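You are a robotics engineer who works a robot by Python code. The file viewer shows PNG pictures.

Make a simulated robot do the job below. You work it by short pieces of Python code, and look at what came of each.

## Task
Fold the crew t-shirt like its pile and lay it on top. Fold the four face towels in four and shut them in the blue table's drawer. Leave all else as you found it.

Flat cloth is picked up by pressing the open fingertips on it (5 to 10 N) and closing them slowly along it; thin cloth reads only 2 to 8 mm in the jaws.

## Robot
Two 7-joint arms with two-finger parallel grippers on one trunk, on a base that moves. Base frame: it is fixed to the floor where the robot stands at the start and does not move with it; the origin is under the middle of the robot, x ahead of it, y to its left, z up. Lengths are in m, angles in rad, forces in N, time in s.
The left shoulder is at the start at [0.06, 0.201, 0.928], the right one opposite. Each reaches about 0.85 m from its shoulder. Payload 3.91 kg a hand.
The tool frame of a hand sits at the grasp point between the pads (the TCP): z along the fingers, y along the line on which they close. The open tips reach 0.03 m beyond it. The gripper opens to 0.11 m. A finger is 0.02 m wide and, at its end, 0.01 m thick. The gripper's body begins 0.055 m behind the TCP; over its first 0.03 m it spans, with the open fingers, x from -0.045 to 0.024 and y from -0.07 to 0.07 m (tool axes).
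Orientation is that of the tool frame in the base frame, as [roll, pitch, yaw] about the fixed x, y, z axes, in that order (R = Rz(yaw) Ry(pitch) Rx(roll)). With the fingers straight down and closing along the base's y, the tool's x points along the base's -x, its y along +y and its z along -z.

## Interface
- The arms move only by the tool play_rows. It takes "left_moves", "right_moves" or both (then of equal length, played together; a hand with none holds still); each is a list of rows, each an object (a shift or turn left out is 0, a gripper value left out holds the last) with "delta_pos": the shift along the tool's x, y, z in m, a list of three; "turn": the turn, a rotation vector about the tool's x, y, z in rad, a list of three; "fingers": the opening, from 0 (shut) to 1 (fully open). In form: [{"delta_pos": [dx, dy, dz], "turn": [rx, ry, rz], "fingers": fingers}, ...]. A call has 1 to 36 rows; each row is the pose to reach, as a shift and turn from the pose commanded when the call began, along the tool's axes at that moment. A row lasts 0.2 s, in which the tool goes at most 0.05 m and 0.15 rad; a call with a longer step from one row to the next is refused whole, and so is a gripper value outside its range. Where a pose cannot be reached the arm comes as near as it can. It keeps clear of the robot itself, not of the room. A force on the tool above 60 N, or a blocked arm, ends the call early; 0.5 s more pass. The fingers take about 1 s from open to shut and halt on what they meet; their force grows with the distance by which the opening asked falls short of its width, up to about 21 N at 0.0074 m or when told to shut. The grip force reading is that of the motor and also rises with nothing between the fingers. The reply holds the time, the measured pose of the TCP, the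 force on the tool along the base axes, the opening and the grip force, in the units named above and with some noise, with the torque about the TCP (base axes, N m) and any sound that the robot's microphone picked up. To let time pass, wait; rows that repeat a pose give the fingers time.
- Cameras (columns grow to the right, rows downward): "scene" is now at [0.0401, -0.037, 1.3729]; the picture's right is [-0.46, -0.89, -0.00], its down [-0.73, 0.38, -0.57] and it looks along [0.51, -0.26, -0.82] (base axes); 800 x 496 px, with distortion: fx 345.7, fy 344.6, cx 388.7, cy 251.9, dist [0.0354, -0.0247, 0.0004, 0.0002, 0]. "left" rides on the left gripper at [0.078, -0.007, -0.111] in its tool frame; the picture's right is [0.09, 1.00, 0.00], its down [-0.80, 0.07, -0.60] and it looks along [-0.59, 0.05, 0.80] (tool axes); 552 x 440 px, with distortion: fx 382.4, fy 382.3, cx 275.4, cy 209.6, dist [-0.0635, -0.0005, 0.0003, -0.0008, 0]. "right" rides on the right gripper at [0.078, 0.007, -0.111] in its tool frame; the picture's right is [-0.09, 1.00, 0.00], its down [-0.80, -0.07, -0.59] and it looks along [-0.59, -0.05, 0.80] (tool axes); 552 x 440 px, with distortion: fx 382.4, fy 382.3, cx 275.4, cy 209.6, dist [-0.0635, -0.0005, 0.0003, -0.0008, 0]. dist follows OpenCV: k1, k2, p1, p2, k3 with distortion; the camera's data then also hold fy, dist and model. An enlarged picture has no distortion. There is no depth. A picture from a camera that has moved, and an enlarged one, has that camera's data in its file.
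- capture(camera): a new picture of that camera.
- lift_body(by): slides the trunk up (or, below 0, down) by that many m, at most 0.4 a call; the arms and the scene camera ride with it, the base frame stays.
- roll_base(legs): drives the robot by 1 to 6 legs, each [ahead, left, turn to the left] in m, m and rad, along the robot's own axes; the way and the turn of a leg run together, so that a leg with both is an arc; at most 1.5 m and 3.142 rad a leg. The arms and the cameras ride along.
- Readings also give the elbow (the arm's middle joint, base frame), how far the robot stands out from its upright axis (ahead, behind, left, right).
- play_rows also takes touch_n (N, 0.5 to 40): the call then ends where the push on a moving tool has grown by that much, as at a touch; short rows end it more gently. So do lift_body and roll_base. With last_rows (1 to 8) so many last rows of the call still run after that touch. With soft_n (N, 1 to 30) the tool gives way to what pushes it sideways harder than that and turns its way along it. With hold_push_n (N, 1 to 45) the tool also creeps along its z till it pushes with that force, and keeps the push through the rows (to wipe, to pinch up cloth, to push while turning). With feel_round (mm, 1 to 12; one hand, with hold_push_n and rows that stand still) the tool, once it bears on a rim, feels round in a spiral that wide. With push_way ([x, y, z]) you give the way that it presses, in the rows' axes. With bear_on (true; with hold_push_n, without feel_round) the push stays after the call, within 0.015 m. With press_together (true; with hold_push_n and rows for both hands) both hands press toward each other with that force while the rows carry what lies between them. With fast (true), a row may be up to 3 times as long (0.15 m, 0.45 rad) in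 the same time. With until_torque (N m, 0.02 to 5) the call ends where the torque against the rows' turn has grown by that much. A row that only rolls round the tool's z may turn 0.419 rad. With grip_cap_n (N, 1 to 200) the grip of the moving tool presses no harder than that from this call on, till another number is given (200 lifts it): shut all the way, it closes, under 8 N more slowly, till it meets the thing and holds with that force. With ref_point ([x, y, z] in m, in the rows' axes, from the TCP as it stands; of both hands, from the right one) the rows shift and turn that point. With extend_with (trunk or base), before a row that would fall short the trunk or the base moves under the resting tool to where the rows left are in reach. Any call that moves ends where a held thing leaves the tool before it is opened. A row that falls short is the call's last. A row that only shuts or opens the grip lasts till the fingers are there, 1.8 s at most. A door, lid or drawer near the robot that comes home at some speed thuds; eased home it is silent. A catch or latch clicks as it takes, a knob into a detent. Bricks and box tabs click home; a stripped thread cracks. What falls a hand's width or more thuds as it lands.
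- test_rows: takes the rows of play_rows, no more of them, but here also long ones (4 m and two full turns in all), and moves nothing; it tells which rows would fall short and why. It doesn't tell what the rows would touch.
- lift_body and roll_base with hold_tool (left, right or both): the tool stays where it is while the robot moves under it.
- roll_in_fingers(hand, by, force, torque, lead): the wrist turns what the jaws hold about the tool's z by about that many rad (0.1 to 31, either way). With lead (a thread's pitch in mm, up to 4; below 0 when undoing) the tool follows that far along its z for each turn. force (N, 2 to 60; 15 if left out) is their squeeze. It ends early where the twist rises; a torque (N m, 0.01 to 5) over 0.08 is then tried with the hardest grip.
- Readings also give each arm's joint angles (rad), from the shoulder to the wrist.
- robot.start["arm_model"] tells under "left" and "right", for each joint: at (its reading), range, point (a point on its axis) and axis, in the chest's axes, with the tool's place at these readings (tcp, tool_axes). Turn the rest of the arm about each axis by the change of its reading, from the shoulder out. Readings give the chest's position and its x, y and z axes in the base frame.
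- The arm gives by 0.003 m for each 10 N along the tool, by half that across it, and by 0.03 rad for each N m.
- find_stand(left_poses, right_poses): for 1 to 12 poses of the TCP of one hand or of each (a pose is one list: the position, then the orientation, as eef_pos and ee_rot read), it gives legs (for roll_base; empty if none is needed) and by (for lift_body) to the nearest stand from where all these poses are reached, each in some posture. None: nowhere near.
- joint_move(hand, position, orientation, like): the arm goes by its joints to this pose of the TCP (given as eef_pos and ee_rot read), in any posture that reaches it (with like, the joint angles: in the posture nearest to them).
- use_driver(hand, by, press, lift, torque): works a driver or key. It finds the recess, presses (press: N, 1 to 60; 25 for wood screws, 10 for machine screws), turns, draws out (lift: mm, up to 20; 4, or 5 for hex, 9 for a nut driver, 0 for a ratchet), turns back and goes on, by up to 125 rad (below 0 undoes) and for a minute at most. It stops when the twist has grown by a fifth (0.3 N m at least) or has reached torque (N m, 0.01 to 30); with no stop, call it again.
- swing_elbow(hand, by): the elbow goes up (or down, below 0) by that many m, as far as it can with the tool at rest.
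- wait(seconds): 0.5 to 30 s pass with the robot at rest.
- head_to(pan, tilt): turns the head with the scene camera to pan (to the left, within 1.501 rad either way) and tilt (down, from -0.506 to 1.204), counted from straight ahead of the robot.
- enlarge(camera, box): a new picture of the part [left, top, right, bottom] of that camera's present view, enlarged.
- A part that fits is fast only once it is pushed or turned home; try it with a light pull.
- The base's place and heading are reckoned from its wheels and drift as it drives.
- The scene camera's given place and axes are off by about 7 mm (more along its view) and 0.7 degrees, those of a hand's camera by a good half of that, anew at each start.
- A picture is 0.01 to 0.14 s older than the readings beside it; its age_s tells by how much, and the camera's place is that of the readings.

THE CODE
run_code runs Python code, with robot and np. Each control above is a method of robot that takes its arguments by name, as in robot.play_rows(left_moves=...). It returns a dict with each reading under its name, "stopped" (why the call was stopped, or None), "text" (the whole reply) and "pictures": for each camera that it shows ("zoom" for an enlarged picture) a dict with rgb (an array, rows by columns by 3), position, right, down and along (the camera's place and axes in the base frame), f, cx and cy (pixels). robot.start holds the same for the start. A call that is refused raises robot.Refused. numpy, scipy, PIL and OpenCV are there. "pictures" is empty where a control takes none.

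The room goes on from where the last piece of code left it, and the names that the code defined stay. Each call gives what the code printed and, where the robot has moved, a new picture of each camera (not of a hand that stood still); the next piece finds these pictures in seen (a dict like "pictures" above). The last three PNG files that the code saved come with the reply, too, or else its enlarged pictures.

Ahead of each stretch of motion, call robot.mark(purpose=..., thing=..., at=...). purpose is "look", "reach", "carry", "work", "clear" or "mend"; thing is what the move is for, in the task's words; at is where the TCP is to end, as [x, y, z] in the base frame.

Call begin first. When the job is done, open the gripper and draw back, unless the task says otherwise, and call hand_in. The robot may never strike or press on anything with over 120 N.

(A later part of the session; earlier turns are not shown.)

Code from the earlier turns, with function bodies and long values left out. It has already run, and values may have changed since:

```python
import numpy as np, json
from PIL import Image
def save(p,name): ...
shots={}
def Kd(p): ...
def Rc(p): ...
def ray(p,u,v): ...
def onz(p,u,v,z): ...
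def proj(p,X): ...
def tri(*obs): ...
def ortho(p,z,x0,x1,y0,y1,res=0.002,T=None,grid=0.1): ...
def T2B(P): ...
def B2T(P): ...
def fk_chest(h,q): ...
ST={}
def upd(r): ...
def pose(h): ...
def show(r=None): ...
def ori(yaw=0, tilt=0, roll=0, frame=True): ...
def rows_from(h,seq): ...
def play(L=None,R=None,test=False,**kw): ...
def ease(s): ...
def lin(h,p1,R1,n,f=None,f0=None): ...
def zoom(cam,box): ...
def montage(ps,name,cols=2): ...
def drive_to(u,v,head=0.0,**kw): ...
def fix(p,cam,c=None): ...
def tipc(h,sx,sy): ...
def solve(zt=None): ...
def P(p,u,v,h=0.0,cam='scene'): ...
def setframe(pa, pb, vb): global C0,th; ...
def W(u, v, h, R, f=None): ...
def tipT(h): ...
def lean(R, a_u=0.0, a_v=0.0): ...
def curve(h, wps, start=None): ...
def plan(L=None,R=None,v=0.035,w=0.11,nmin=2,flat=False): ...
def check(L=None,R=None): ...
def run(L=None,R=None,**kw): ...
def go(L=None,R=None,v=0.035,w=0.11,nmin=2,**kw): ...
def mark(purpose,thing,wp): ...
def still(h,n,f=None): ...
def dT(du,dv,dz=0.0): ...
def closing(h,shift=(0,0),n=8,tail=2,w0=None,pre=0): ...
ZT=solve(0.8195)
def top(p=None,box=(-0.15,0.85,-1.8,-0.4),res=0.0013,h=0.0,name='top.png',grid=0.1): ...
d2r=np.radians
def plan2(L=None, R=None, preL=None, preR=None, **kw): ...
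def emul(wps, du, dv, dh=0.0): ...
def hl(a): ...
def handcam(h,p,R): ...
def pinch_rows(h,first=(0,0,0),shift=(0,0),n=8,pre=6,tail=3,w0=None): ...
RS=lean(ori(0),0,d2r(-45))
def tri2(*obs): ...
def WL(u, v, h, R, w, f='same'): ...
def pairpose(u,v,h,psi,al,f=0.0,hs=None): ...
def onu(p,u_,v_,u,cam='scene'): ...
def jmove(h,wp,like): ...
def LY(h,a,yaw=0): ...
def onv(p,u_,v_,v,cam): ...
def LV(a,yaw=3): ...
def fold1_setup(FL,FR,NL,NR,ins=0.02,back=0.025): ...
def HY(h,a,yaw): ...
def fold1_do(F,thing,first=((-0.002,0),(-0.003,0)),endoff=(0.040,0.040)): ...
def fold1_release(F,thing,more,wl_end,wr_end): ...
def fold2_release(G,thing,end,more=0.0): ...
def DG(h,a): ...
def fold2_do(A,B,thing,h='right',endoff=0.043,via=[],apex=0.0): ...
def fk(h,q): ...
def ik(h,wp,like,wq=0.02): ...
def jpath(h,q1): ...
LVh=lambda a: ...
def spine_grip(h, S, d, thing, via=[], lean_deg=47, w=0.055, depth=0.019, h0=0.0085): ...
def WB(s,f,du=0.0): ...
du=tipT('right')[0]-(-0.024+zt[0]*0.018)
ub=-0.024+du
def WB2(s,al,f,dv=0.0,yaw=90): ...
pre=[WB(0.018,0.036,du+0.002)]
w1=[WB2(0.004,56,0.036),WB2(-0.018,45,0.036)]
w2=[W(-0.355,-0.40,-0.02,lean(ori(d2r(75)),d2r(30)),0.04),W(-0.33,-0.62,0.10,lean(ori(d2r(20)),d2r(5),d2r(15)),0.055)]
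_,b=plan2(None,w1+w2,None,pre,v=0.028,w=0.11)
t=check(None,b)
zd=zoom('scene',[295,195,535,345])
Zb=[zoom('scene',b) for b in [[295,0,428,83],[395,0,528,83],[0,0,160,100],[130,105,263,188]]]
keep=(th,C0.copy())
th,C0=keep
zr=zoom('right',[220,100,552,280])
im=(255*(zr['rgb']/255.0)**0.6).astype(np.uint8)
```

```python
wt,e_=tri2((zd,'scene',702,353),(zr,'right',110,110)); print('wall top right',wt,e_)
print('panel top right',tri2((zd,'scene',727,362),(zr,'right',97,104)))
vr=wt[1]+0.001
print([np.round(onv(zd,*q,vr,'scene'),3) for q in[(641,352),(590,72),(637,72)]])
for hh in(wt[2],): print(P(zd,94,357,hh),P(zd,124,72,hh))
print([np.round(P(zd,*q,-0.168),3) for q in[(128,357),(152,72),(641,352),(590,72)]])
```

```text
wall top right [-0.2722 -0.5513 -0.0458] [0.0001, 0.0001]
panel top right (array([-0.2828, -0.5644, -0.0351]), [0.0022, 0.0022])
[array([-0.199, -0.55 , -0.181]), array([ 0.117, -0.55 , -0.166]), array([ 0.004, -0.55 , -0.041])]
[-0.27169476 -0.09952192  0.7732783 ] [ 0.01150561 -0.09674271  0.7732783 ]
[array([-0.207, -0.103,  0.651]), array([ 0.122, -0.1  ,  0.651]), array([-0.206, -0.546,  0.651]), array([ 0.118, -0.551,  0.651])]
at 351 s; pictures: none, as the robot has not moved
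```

```python
FLR=-0.170
mark('carry','orange face towel',W(-0.14,-0.40,FLR+0.02,RS))
r=upd(robot.head_to(pan=0.0,tilt=1.0))
r=drive_to(-0.535,-0.33,head=0.0); show(r)
wl=[W(-0.12,-0.30,0.15,LV(-32,0)),W(-0.14,-0.42,0.06,LV(-34,0))]
wr=[W(-0.10,-0.70,0.10,LV(25,0),0.055),W(-0.02,-0.70,0.09,LV(35,0),0.055)]
a,b=plan(wl,None,v=0.03); t=check(a,b)
if 'every row' in t['text']: r=run(a,b)
```

```text
legs [[ 0.203 -0.075  0.018]]
t 354.5 stopped None base [-0.0509, -0.4928, 0.339] T [-0.537 -0.334] chest z 1.0978
  left tipT [-0.039  -0.0842  1.0292] F [-0.5, -0.1, -0.6] w 0.0082 g 20.7 q [ 0.02  0.5  -0.31  1.47  0.33  1.24 -0.38]
  right tipT [-0.1238 -0.6869  0.9174] F [-0.5, 0.1, -0.2] w 0.0548 g 0.1 q [-0.24  0.65 -1.05  1.82 -2.48 -0.96  1.69]
TEST 14 every row is in reach
t 358.5 stopped None base [-0.0509, -0.4928, 0.339] T [-0.537 -0.334] chest z 1.0979
  left tipT [-0.1404 -0.4192  0.8796] F [-0.3, -0.3, -0.5] w 0.0082 g 21.5 q [-0.36  0.87  0.06  1.93  0.63  0.3  -0.22]
  right tipT [-0.1241 -0.6876  0.9173] F [-0.3, 0.1, 0.0] w 0.0548 g 0.1 q [-0.24  0.64 -1.05  1.82 -2.48 -0.96  1.69]
  | left joints allow a turn about the tool's z of: [4.363, -3.665]
at 359 s; pictures: scene, right, left
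```

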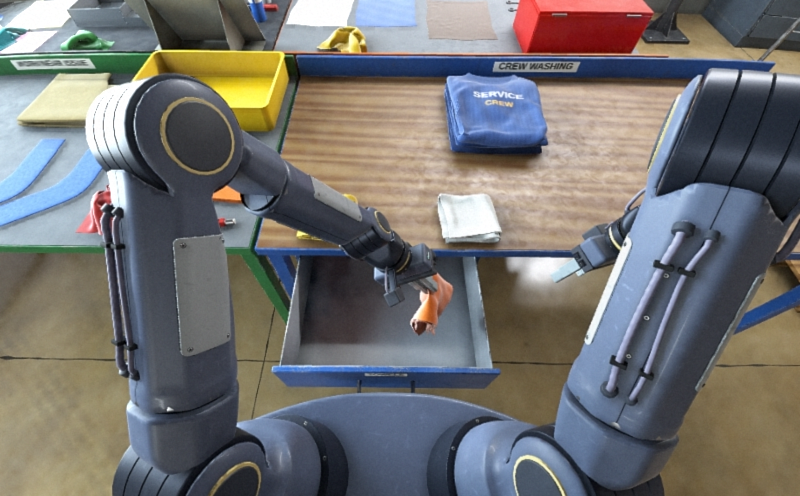

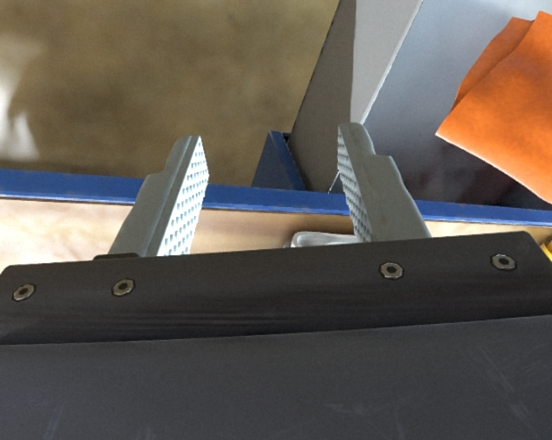

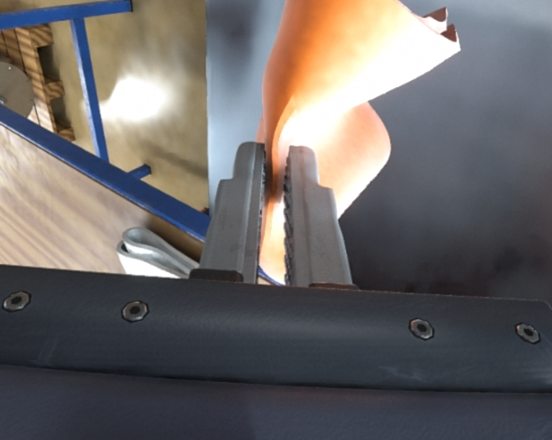

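```python
zs=zoom('scene',[385,255,518,385]); montage([zs,zoom('right',[380,0,552,220])],'m.png')
sc=seen['scene']; sr=seen['right']; sl=seen['left']
print(tri2((sc,'scene',453,288),(sr,'right',435,135)))
print(tri2((sc,'scene',434,334),(sr,'right',513,17)))
print(tri2((sc,'scene',434,334),(sl,'left',447,8)))
print('walls',P(sc,492,368,-0.045),P(sc,475,257,-0.045),P(sc,280,365,-0.045),P(sc,300,256,-0.045),'edge',P(sc,256,250),P(sc,560,251))
```

```text
(array([-0.0865, -0.4826, -0.0288]), [0.0046, 0.0046])
(array([-0.1907, -0.435 , -0.0686]), [0.0014, 0.0014])
(array([-0.1868, -0.4216, -0.0984]), [0.0179, 0.0179])
walls [-0.27367132 -0.55128288  0.7740783 ] [ 0.00804363 -0.5502735   0.7740783 ] [-0.27408807 -0.09785632  0.7740783 ] [ 0.00440637 -0.09658499  0.7740783 ] edge [-8.25433095e-03 -9.59939179e-05  8.19078303e-01] [-1.17025138e-04 -7.46813775e-01  8.19078303e-01]
at 361 s; pictures: m.png
```

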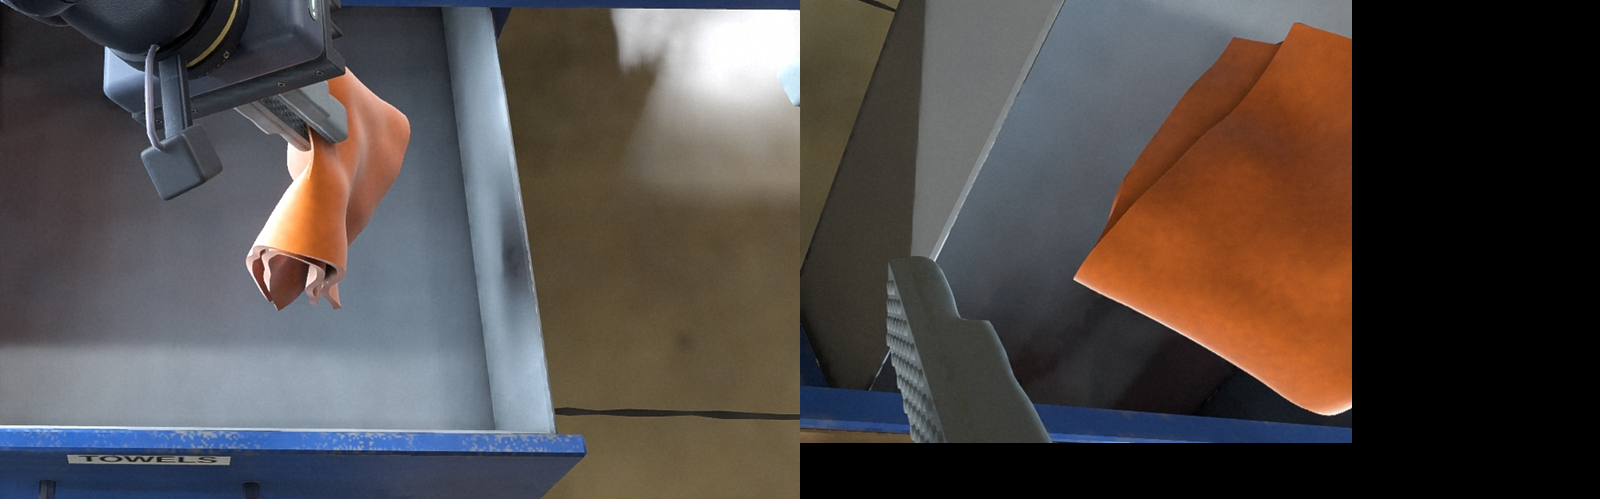

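```python
wl=[W(-0.138,-0.445,0.02,LV(-38,0)),W(-0.138,-0.483,-0.035,LV(-42,0))]
a,_=plan(wl,None,v=0.02)
wl=[W(-0.138,-0.475,-0.046,LV(-42,0)),W(-0.138,-0.435,-0.055,LV(-43,0)),W(-0.138,-0.392,-0.082,LV(-44,0)),W(-0.138,-0.373,-0.117,LV(-44,0)),W(-0.138,-0.368,-0.148,LV(-44,0))]
a,_=plan2(wl,None,a,None,v=0.016); t=check(a,None)
if 'every row' in t['text']: r=run(a,None)
```

```text
TEST 20 every row is in reach
t 366.0 stopped None base [-0.0509, -0.4928, 0.339] T [-0.537 -0.334] chest z 1.0979
  left tipT [-0.1386 -0.3686  0.6706] F [-0.4, 0.2, 1.2] w 0.0082 g 20.8 q [ 0.37  1.5   0.36  1.68  0.37  0.12 -0.69]
  right tipT [-0.1241 -0.6872  0.9175] F [-0.4, 0.1, -0.1] w 0.0548 g 0.1 q [-0.24  0.64 -1.05  1.82 -2.48 -0.96  1.69]
  | left joints allow a turn about the tool's z of: [3.84, -4.538]
at 366 s; pictures: scene, left
```

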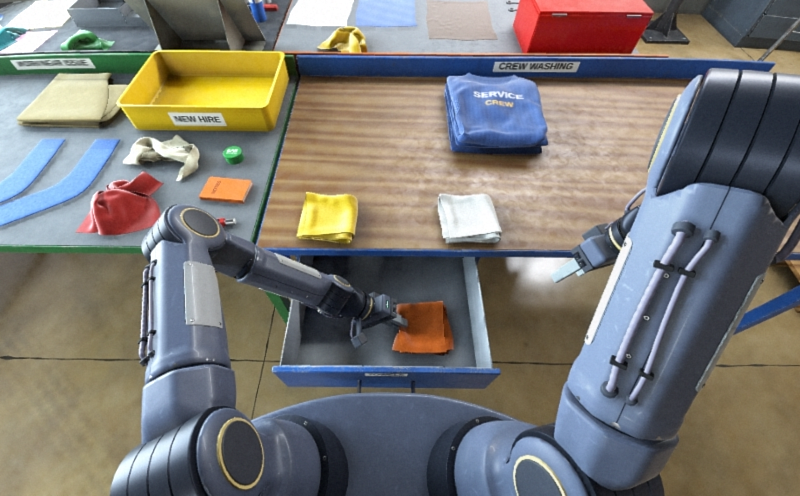

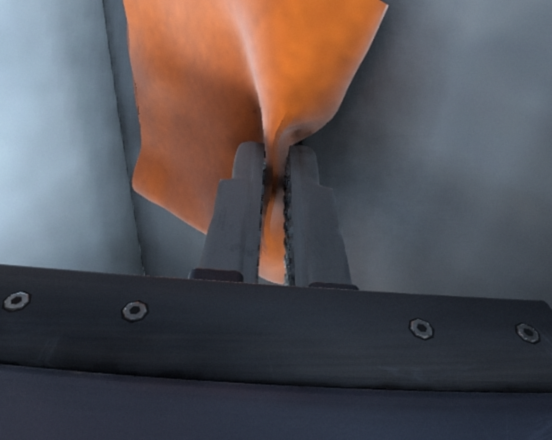

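```python
def spine_release(h,sg,yaw,end,thing,lean_deg=44,d=None):
    t0=tipT(h); Rs=LV(sg*lean_deg,yaw); dv=np.array([-np.sin(d2r(yaw)),np.cos(d2r(yaw))])*sg
    pre=[W(*(t0[:2]+dv*0.002*i),t0[2]+0.0028*i,Rs,0.009+0.008*i) for i in(1,2,3,4)]
    wp=[W(*(t0[:2]-dv*0.03),t0[2]+0.025,Rs,0.041),W(*(t0[:2]-dv*0.045),t0[2]+0.09,LV(sg*(lean_deg-8),yaw),0.045)]+end
    a,b=plan2(wp,None,pre,None,v=0.03) if h=='left' else plan2(None,wp,None,pre,v=0.03)
    mark('clear',thing,wp[-1]); t=check(a,b)
    if 'every row' in t['text']: return run(a,b)
r=spine_release('left',-1,0,[W(-0.15,-0.22,0.07,LV(-20,0),0.045),W(-0.16,0.06,0.14,ori(0,d2r(10)),0.045)],'orange face towel')
p=top(box=(-0.35,0.3,-0.8,0.1),res=0.001,h=0.012)
montage([zoom('scene',[370,275,503,375]),zoom('scene',[410,175,543,265])],'m.png')
```

```text
TEST 24 every row is in reach
t 371.4 stopped None base [-0.0509, -0.4928, 0.339] T [-0.537 -0.334] chest z 1.0976
  left tipT [-0.1608  0.0602  0.959 ] F [-0.1, -0.4, -0.2] w 0.0447 g 0.0 q [-0.11  0.21 -0.66  2.02 -0.12  0.63 -0.48]
  right tipT [-0.1242 -0.6868  0.9176] F [-0.6, 0.1, 0.0] w 0.0548 g 0.0 q [-0.24  0.65 -1.05  1.82 -2.48 -0.96  1.69]
  | left joints allow a turn about the tool's z of: [2.618, -4.538]
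at 371 s; pictures: scene, left, top.png, m.png
```

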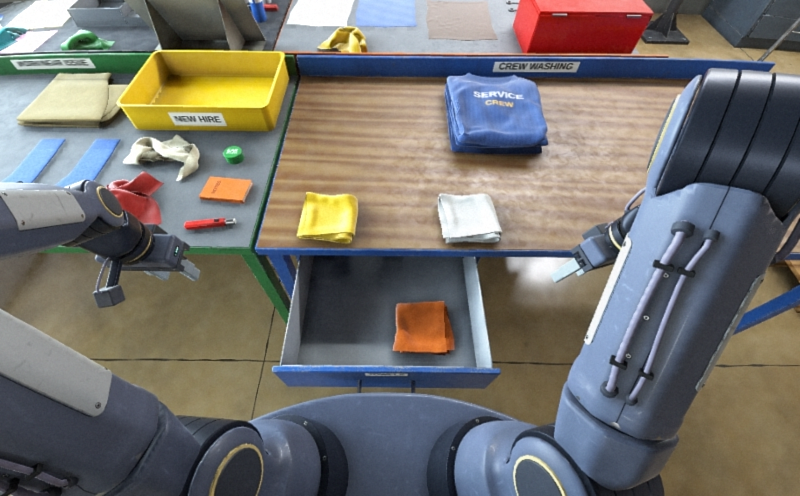

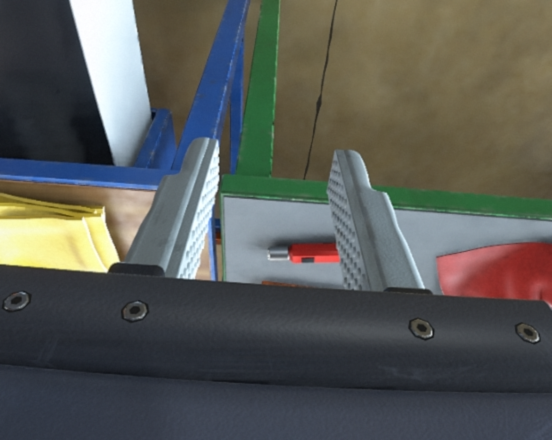

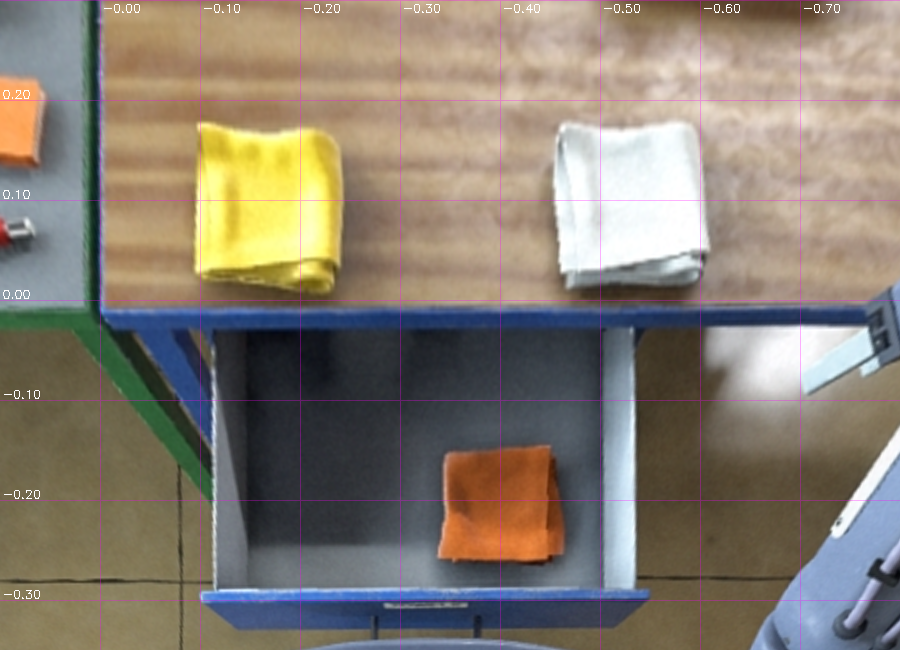

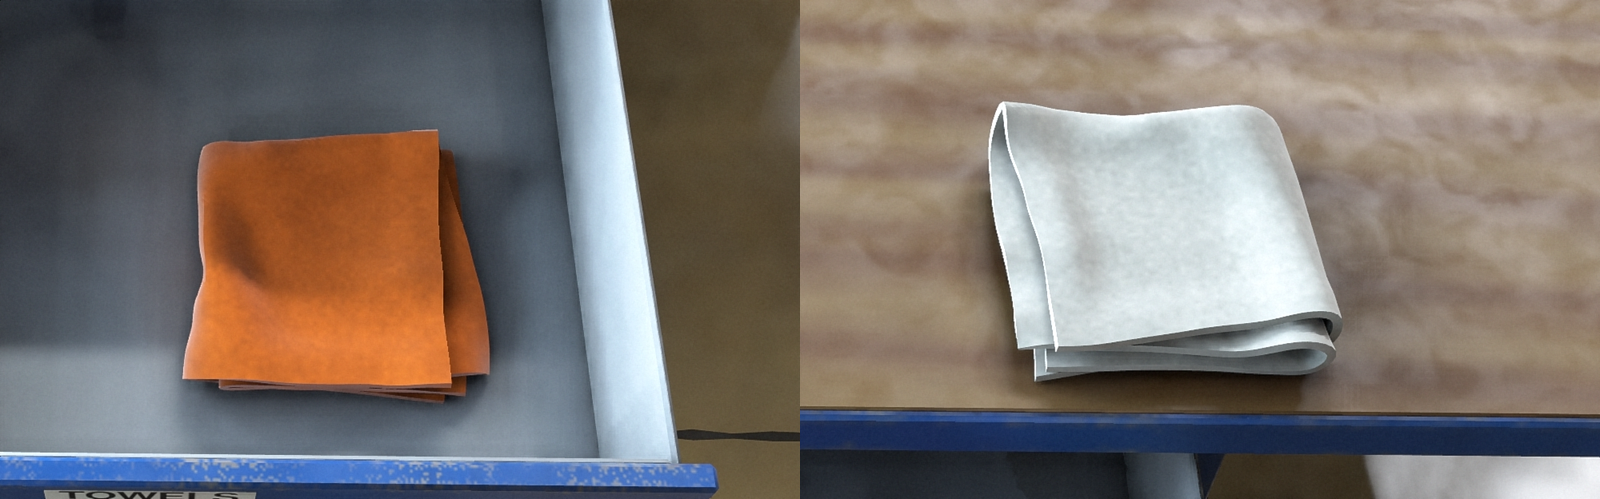

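```python
wp=WL(0.092,-0.66,0.07,LV(47,4),0.055)
q,e=ik('right',wp,np.array([0.3,1.2,0.3,1.0,-0.3,0.7,0.0])); print(np.round(q,2),e); jpath('right',q)
a,b=plan(None,[wp,WL(0.092,-0.585,0.0095,LV(47,4),0.055),W(0.07,-0.5,0.18,LV(35,4)),W(-0.14,-0.18,0.0,LV(42,0)),W(-0.14,-0.28,-0.148,LV(44,0))]); check(a,b)
```

```text
[ 0.52  1.34  0.52  0.29 -0.08  1.76 -0.39] 0.001618272263908053
0.0 tip [-0.126 -0.686  0.1  ] cam [-0.219 -0.754  0.22 ]
0.17 tip [ 0.069 -0.72   0.11 ] cam [-0.072 -0.768  0.185]
0.33 tip [ 0.186 -0.759  0.142] cam [ 0.024 -0.767  0.177]
0.5 tip [ 0.209 -0.799  0.129] cam [ 0.053 -0.754  0.165]
0.67 tip [ 0.17  -0.789  0.067] cam [ 0.045 -0.725  0.156]
0.83 tip [ 0.122 -0.71   0.032] cam [ 0.03  -0.711  0.17 ]
1.0 tip [ 0.091 -0.641  0.09 ] cam [ 0.008 -0.75   0.186]
TEST 40 every row is in reach
at 371 s; pictures: scene
```

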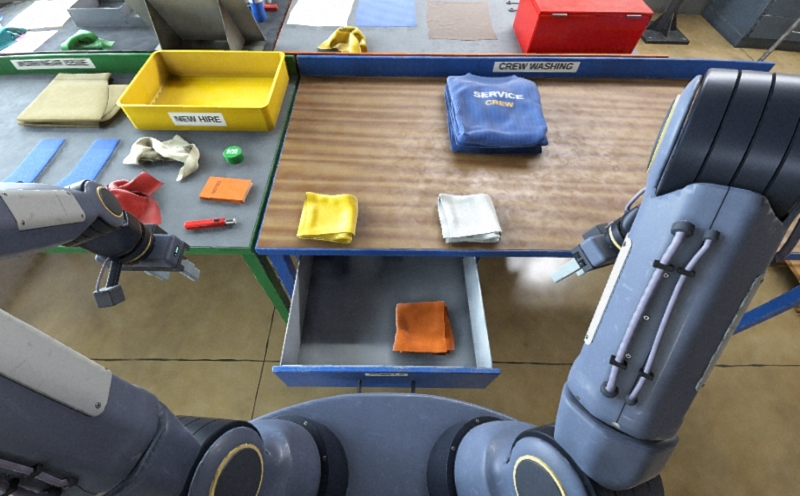

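```python
H=spine_grip('right',(0.094,-0.602),(-0.075,1),'white face towel',via=[W(0.02,-0.655,0.085,LV(38,8),0.055)],h0=0.0095)
if H and ST['right_width']>0.007:
    t0=tipT('right')
    wr=[W(t0[0]-0.002,t0[1]+0.004,0.05,LV(45,4)),W(0.05,-0.52,0.16,LV(38,2)),W(-0.08,-0.36,0.16,LV(36,0)),W(-0.138,-0.225,0.06,LV(36,0))]
    mark('carry','white face towel',W(-0.138,-0.28,FLR+0.02,RS))
    a,b=plan(None,wr,v=0.03); t=check(a,b)
    if 'every row' in t['text']: r=run(a,b)
print(B2T(ST['right_elbow']))
```

```text
TEST 27 every row is in reach
t 374.8 stopped None base [-0.0508, -0.4928, 0.339] T [-0.536 -0.334] chest z 1.0976
  left tipT [-0.1612  0.0602  0.9583] F [-0.3, -0.3, -0.2] w 0.0447 g 0.0 q [-0.11  0.21 -0.66  2.02 -0.13  0.62 -0.48]
  right tipT [ 0.0919 -0.5674  0.8486] F [0.3, -0.3, -0.1] w 0.0548 g 0.0 q [ 0.19  1.36 -0.71  0.61 -2.06 -1.62  2.46]
  | right joints allow a turn about the tool's z of: [0.524, -5.585]
t 377.8 stopped None base [-0.0508, -0.4928, 0.339] T [-0.536 -0.334] chest z 1.0976
  left tipT [-0.1613  0.0603  0.9583] F [-0.3, -0.2, -0.2] w 0.0447 g 0.1 q [-0.11  0.21 -0.66  2.02 -0.12  0.62 -0.48]
  right tipT [ 0.092  -0.5725  0.8341] F [-0.1, -0.4, 1.2] w 0.0088 g 19.4 q [ 0.22  1.4  -0.71  0.55 -2.06 -1.63  2.47]
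  | right joints allow a turn about the tool's z of: [0.524, -5.585]
TEST 20 every row is in reach
t 383.0 stopped None base [-0.0509, -0.4928, 0.339] T [-0.537 -0.334] chest z 1.097
  left tipT [-0.1613  0.0612  0.958 ] F [-0.1, -0.3, -0.6] w 0.0447 g 0.1 q [-0.11  0.21 -0.66  2.02 -0.13  0.63 -0.48]
  right tipT [-0.1369 -0.2239  0.8772] F [-0.4, 0.0, -0.3] w 0.0086 g 18.3 q [-0.84  1.   -0.54  1.91 -1.73 -0.68  2.4 ]
  | right joints allow a turn about the tool's z of: [0.524, -6.109]
[[-0.28684544 -0.39509343  1.342     ]]
at 383 s; pictures: scene, right
```

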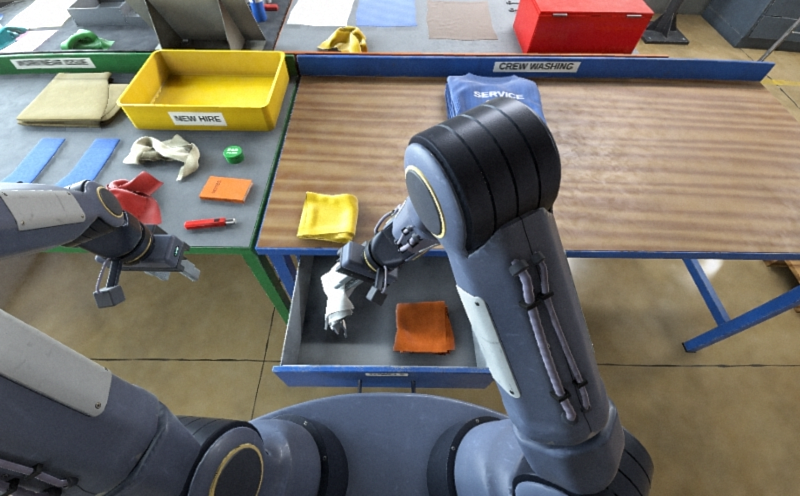

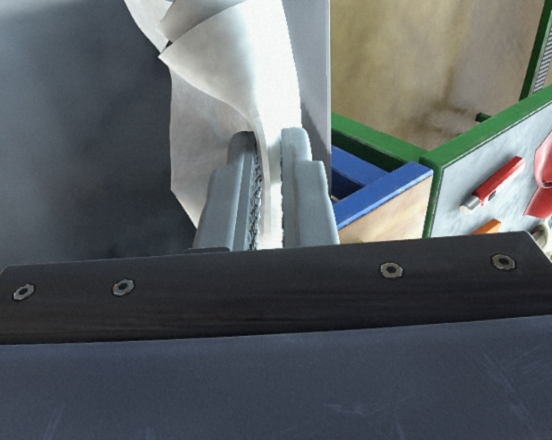

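```python
def lay_rows(h,sg,u,v_touch,v_end,hf,lean_end=40):
    one=(lambda x:(x,None)) if h=='left' else (lambda x:(None,x))
    pick=lambda ab: ab[0] if h=='left' else ab[1]
    w=[W(u,v_touch-sg*0.038,hf+0.19,LV(sg*38,0)),W(u,v_touch,hf+0.135,LV(sg*42,0))]
    rows=pick(plan(*one(w),v=0.02))
    D=v_end-v_touch
    w=[W(u,v_touch+D*s,hf+hh,LV(sg*al,0)) for s,hh,al in((0.07,0.124,42),(0.42,0.115,43),(0.79,0.088,43),(0.96,0.053,(43+lean_end)/2),(1,0.022,lean_end))]
    rows=pick(plan2(w,None,rows,None,v=0.016) if h=='left' else plan2(None,w,None,rows,v=0.016))
    t=check(*one(rows))
    if 'every row' in t['text']: return run(*one(rows))
r=lay_rows('right',1,-0.138,-0.167,-0.282,FLR)
print(B2T(ST['right_elbow']))
```

```text
TEST 19 every row is in reach
t 388.3 stopped None base [-0.0509, -0.4928, 0.339] T [-0.537 -0.334] chest z 1.098
  left tipT [-0.1614  0.0612  0.958 ] F [0.0, -0.3, -0.3] w 0.0447 g 0.0 q [-0.11  0.21 -0.66  2.02 -0.12  0.62 -0.48]
  right tipT [-0.1391 -0.2817  0.6713] F [-0.1, 0.3, 0.4] w 0.0086 g 18.2 q [-0.43  1.52 -0.45  1.71 -1.29 -0.8   1.7 ]
  | right joints allow a turn about the tool's z of: [1.396, -5.061]
[[-0.16933272 -0.404408    1.161     ]]
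at 388 s; pictures: scene, right
```

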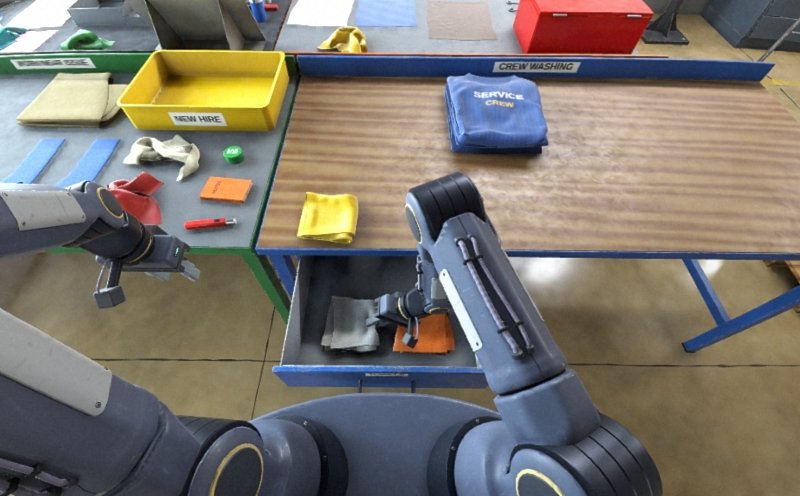

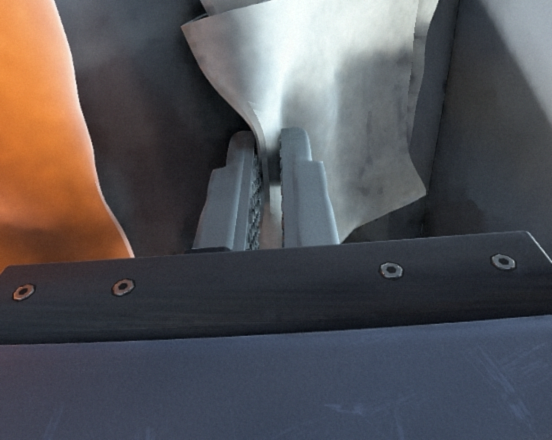

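```python
r=spine_release('right',1,0,[W(-0.12,-0.325,0.05,LV(38,0),0.05),W(-0.01,-0.30,0.085,LV(44,0),0.055)],'white face towel',lean_deg=40)
montage([zoom('scene',[290,270,423,370]),zoom('right',[150,0,552,320])],'m.png')
```

```text
TEST 17 every row is in reach
t 392.3 stopped None base [-0.0509, -0.4928, 0.339] T [-0.537 -0.334] chest z 1.098
  left tipT [-0.1614  0.061   0.9581] F [-0.2, -0.4, -0.1] w 0.0447 g 0.2 q [-0.11  0.21 -0.66  2.02 -0.12  0.62 -0.48]
  right tipT [-0.0097 -0.2998  0.9034] F [-0.2, 0.1, -0.2] w 0.054 g 0.1 q [-0.55  1.08 -0.69  1.53 -1.87 -1.08  2.44]
  | right joints allow a turn about the tool's z of: [0.524, -5.934]
at 392 s; pictures: scene, right, m.png
```

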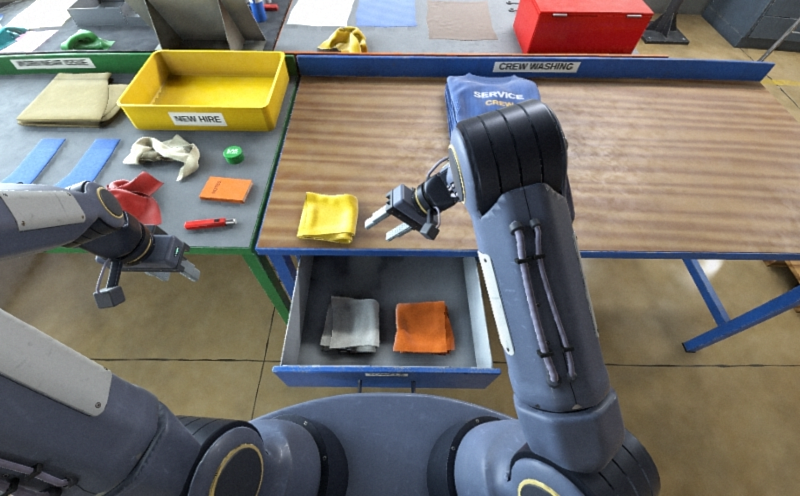

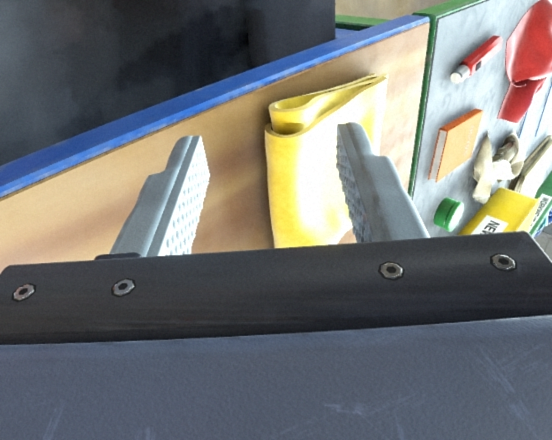

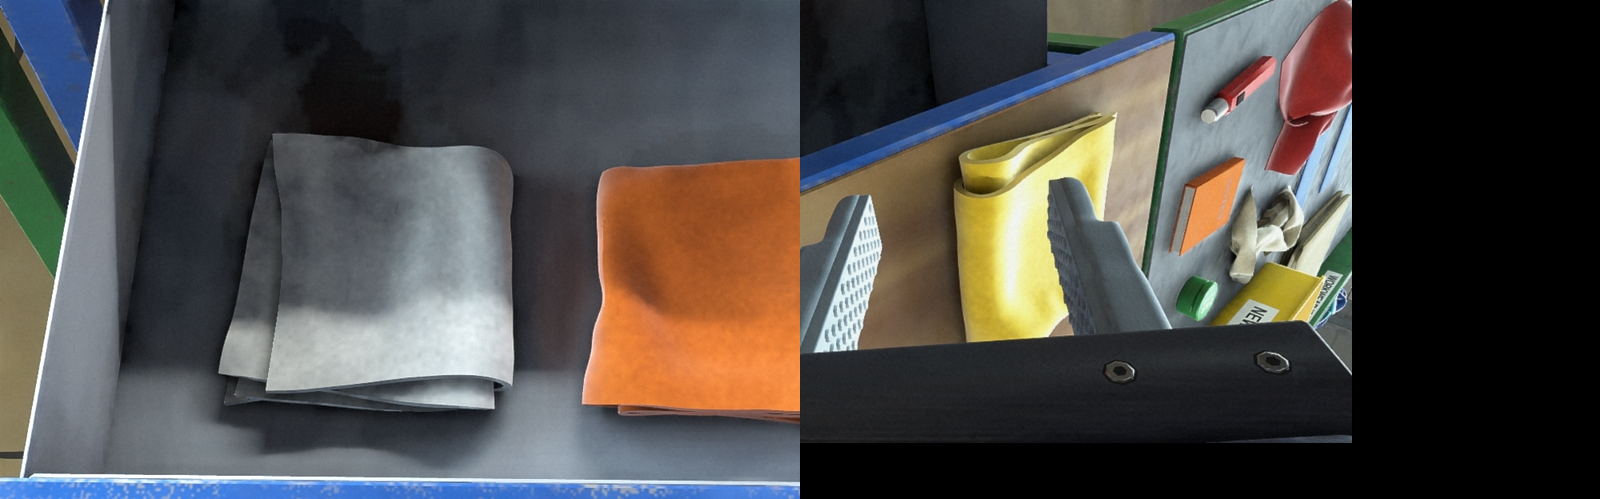

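```python
show()
```

```text
t 392.3 stopped None base [-0.0509, -0.4928, 0.339] T [-0.537 -0.334] chest z 1.098
  left tipT [-0.1614  0.061   0.9581] F [-0.2, -0.4, -0.1] w 0.0447 g 0.2 q [-0.11  0.21 -0.66  2.02 -0.12  0.62 -0.48]
  right tipT [-0.0097 -0.2998  0.9034] F [-0.2, 0.1, -0.2] w 0.054 g 0.1 q [-0.55  1.08 -0.69  1.53 -1.87 -1.08  2.44]
at 392 s; pictures: none, as the robot has not moved
```

```python
p=robot.capture(camera='scene')['pictures']['scene']
Image.fromarray(p['rgb']).save('s.png')
top(p,box=(-0.35,0.45,-0.7,0.2),res=0.001)
```

```text
at 392 s; pictures: s.png, top.png
```

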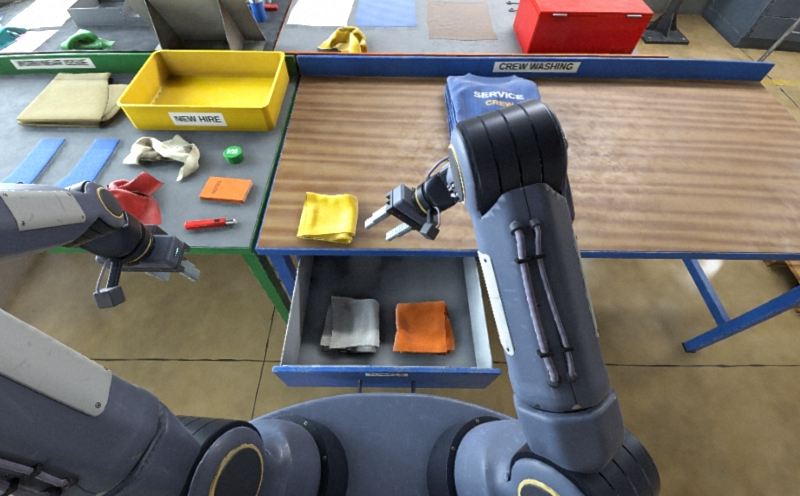

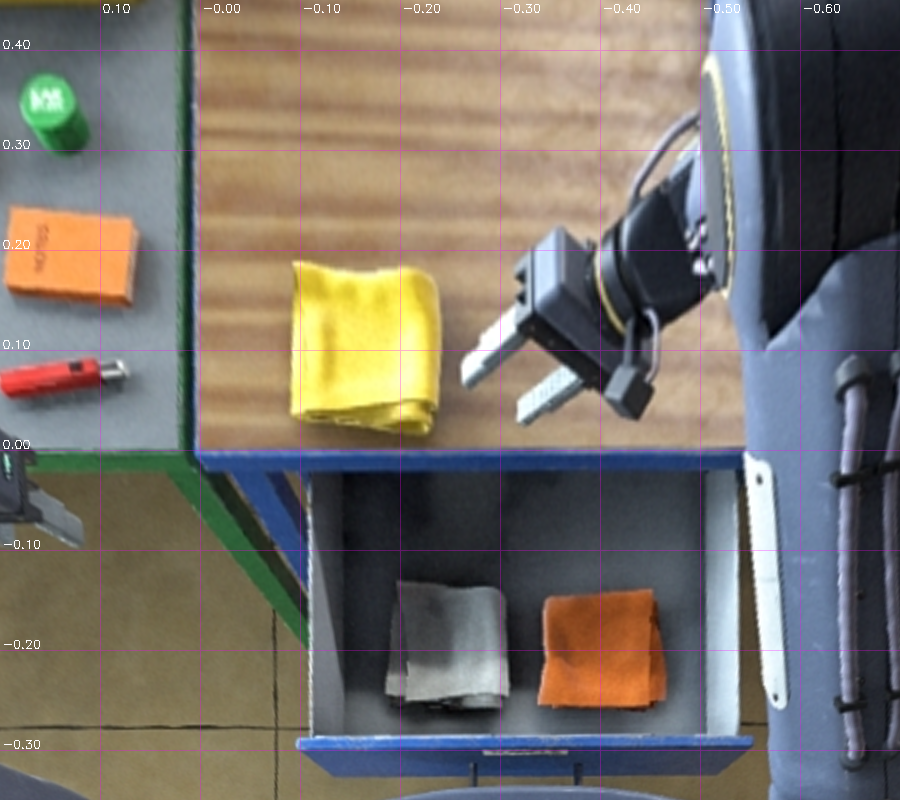

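```python
Gs=spine_grip('right',(0.095,-0.241),(0.02,1),'yellow face towel',h0=0.0095)
print(Gs is not None)
```

```text
TEST 23 every row is in reach
t 394.8 stopped None base [-0.0508, -0.4928, 0.339] T [-0.536 -0.334] chest z 1.098
  left tipT [-0.1613  0.0613  0.9579] F [-0.2, -0.2, -0.1] w 0.0447 g 0.0 q [-0.11  0.21 -0.66  2.02 -0.12  0.62 -0.48]
  right tipT [ 0.0958 -0.2061  0.8488] F [0.0, -0.1, -0.2] w 0.054 g 0.1 q [-0.43  1.47 -0.63  0.84 -1.84 -1.11  2.78]
  | right joints allow a turn about the tool's z of: [0.175, -5.934]
t 397.7 stopped None base [-0.0509, -0.4928, 0.339] T [-0.537 -0.334] chest z 1.098
  left tipT [-0.1613  0.0611  0.958 ] F [0.0, -0.5, -0.1] w 0.0447 g 0.1 q [-0.11  0.21 -0.66  2.02 -0.12  0.62 -0.48]
  right tipT [ 0.096  -0.2121  0.8349] F [0.0, -0.4, 1.7] w 0.0086 g 21.1 q [-0.41  1.49 -0.63  0.83 -1.83 -1.1   2.76]
  | right joints allow a turn about the tool's z of: [0.175, -5.934]
True
at 398 s; pictures: scene, right
```

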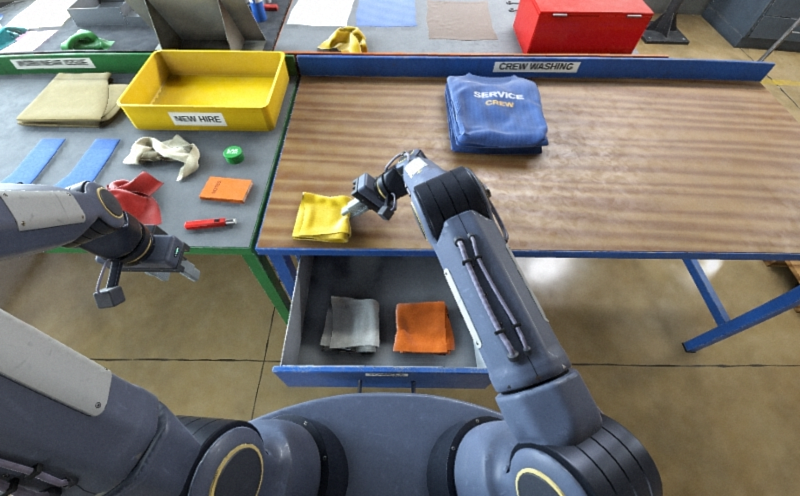

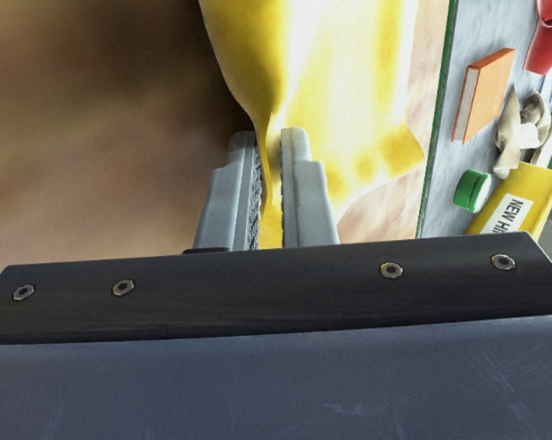

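```python
t0=tipT('right')
wp=[W(t0[0],t0[1]+0.012,0.06,LV(44,0),0),W(t0[0]-0.01,t0[1]+0.015,0.165,LV(37,0),0),W(-0.10,-0.215,0.165,LV(36,0),0),W(-0.138,-0.22,0.085,LV(36,0),0)]
mark('carry','yellow face towel',W(-0.138,-0.282,FLR+0.044,LV(40,0)))
a,b=plan(None,wp,v=0.022); t=check(a,b)
if 'every row' in t['text']: r=run(a,b)
```

```text
TEST 22 right hand would fall short: row 7, 8, 9 (row 7: joint 7 at its end (1 is at the shoulder); short by 0.008 m and 0.017 rad; another posture of the arm reaches the last pose; with extend_with the robot looks for a place from which the rows are in reach)
at 398 s; pictures: scene
```

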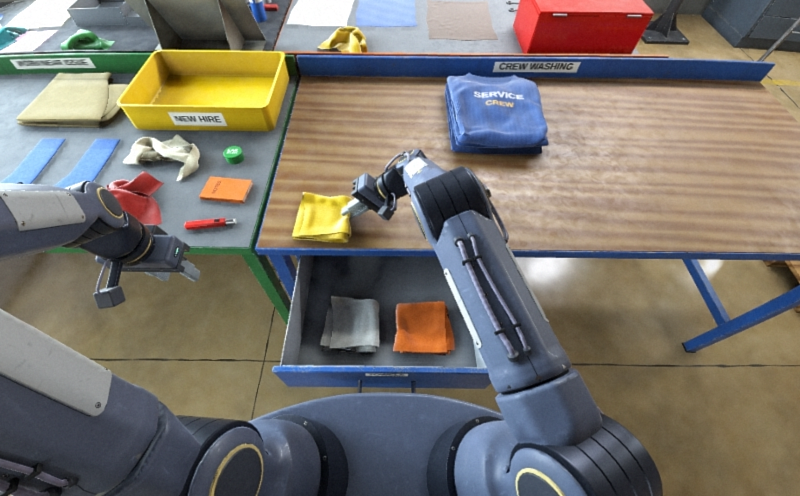

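```python
for (du,l1,yw) in [(-0.04,40,0),(-0.04,42,6),(-0.06,42,0),(-0.03,42,10)]:
    wp=[W(t0[0]-0.005,t0[1]+0.012,0.06,LV(45,yw/2),0),W(t0[0]+du,t0[1]+0.012,0.16,LV(l1,yw),0),W(-0.10,-0.215,0.16,LV(38,yw/2),0),W(-0.138,-0.22,0.085,LV(36,0),0)]
    a,b=plan(None,wp,v=0.022); print(du,l1,yw); t=check(a,b)
```

```text
-0.04 40 0
TEST 20 every row is in reach
-0.04 42 6
TEST 20 every row is in reach
-0.06 42 0
TEST 19 every row is in reach
-0.03 42 10
TEST 21 every row is in reach
at 398 s; pictures: scene
```

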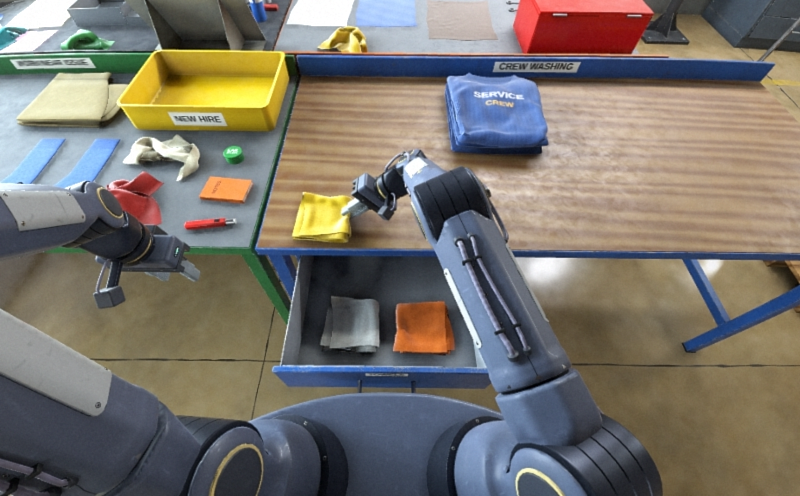

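```python
wp=[W(t0[0]-0.003,t0[1]+0.012,0.06,LV(45,0),0),W(t0[0]-0.035,t0[1]+0.014,0.16,LV(41,0),0),W(-0.10,-0.212,0.16,LV(38,0),0),W(-0.138,-0.212,0.085,LV(36,0),0)]
a,b=plan(None,wp,v=0.02); t=check(a,b)
if 'every row' in t['text']: r=run(a,b)
```

```text
TEST 22 every row is in reach
t 402.6 stopped None base [-0.0509, -0.4928, 0.339] T [-0.537 -0.334] chest z 1.098
  left tipT [-0.1613  0.0611  0.958 ] F [0.0, -0.3, -0.1] w 0.0447 g 0.2 q [-0.11  0.21 -0.66  2.02 -0.12  0.62 -0.48]
  right tipT [-0.1386 -0.2103  0.9022] F [-0.2, -0.1, -0.3] w 0.0084 g 20.7 q [-0.97  1.   -0.66  1.89 -1.72 -0.77  2.49]
  | right joints allow a turn about the tool's z of: [0.524, -6.283]
at 403 s; pictures: scene, right
```

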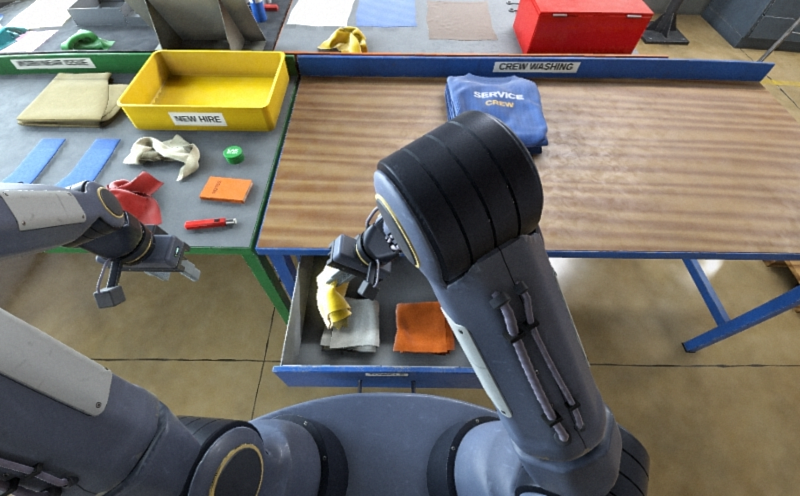

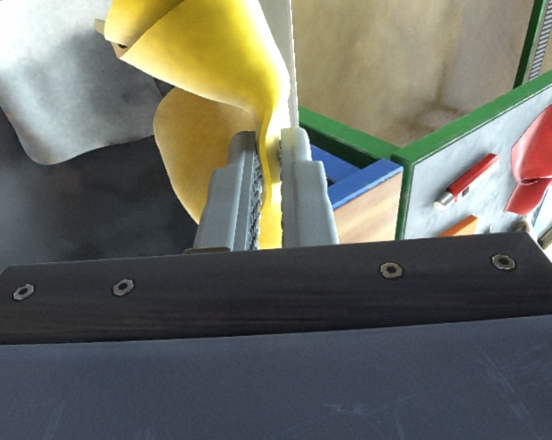

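```python
r=lay_rows('right',1,-0.138,-0.167,-0.282,FLR+0.022)
z=zoom('scene',(270,240,490,390))
```

```text
TEST 19 every row is in reach
t 408.5 stopped None base [-0.0509, -0.4928, 0.339] T [-0.537 -0.334] chest z 1.098
  left tipT [-0.1613  0.0611  0.958 ] F [-0.1, -0.4, -0.2] w 0.0447 g 0.0 q [-0.11  0.21 -0.66  2.02 -0.12  0.62 -0.48]
  right tipT [-0.1382 -0.2826  0.694 ] F [-0.1, -0.2, 0.8] w 0.0084 g 20.5 q [-0.52  1.5  -0.54  1.76 -1.27 -0.89  1.76]
  | right joints allow a turn about the tool's z of: [1.396, -5.061]
at 409 s; pictures: scene, right, 400_zoom.png
```

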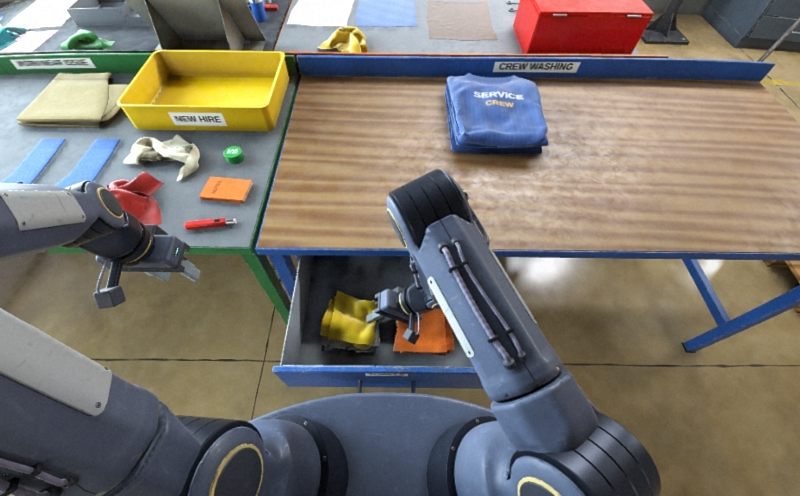

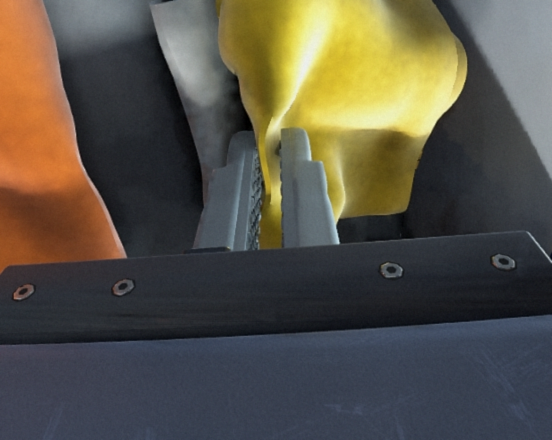

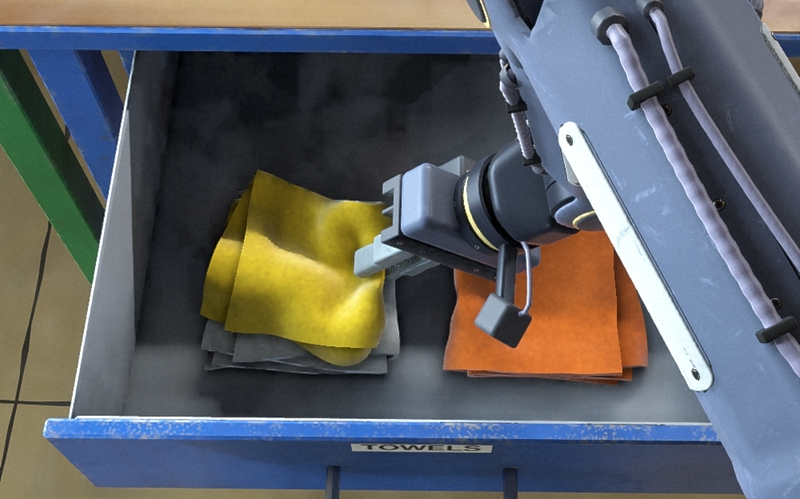

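```python
r=spine_release('right',1,0,[W(-0.15,-0.42,0.06,LV(20,0),0.045),W(-0.17,-0.55,0.14,LV(10,0),0.045)],'yellow face towel',lean_deg=40)
z=zoom('scene',(270,240,490,390))
Image.fromarray(z['rgb']).save('z.png')
Image.fromarray(robot.start['pictures']['scene']['rgb']).save('start.png')
```

```text
TEST 19 every row is in reach
t 412.9 stopped None base [-0.0509, -0.4928, 0.339] T [-0.537 -0.334] chest z 1.0974
  left tipT [-0.1612  0.0609  0.9581] F [-0.3, -0.3, -0.4] w 0.0447 g 0.2 q [-0.11  0.21 -0.66  2.02 -0.12  0.62 -0.48]
  right tipT [-0.1704 -0.549   0.9601] F [-0.4, 0.2, 0.1] w 0.0445 g 0.1 q [-1.    0.8  -1.49  2.1  -2.37 -1.02  2.28]
  | right joints allow a turn about the tool's z of: [1.047, -5.76]
at 413 s; pictures: scene, right, z.png, start.png
```

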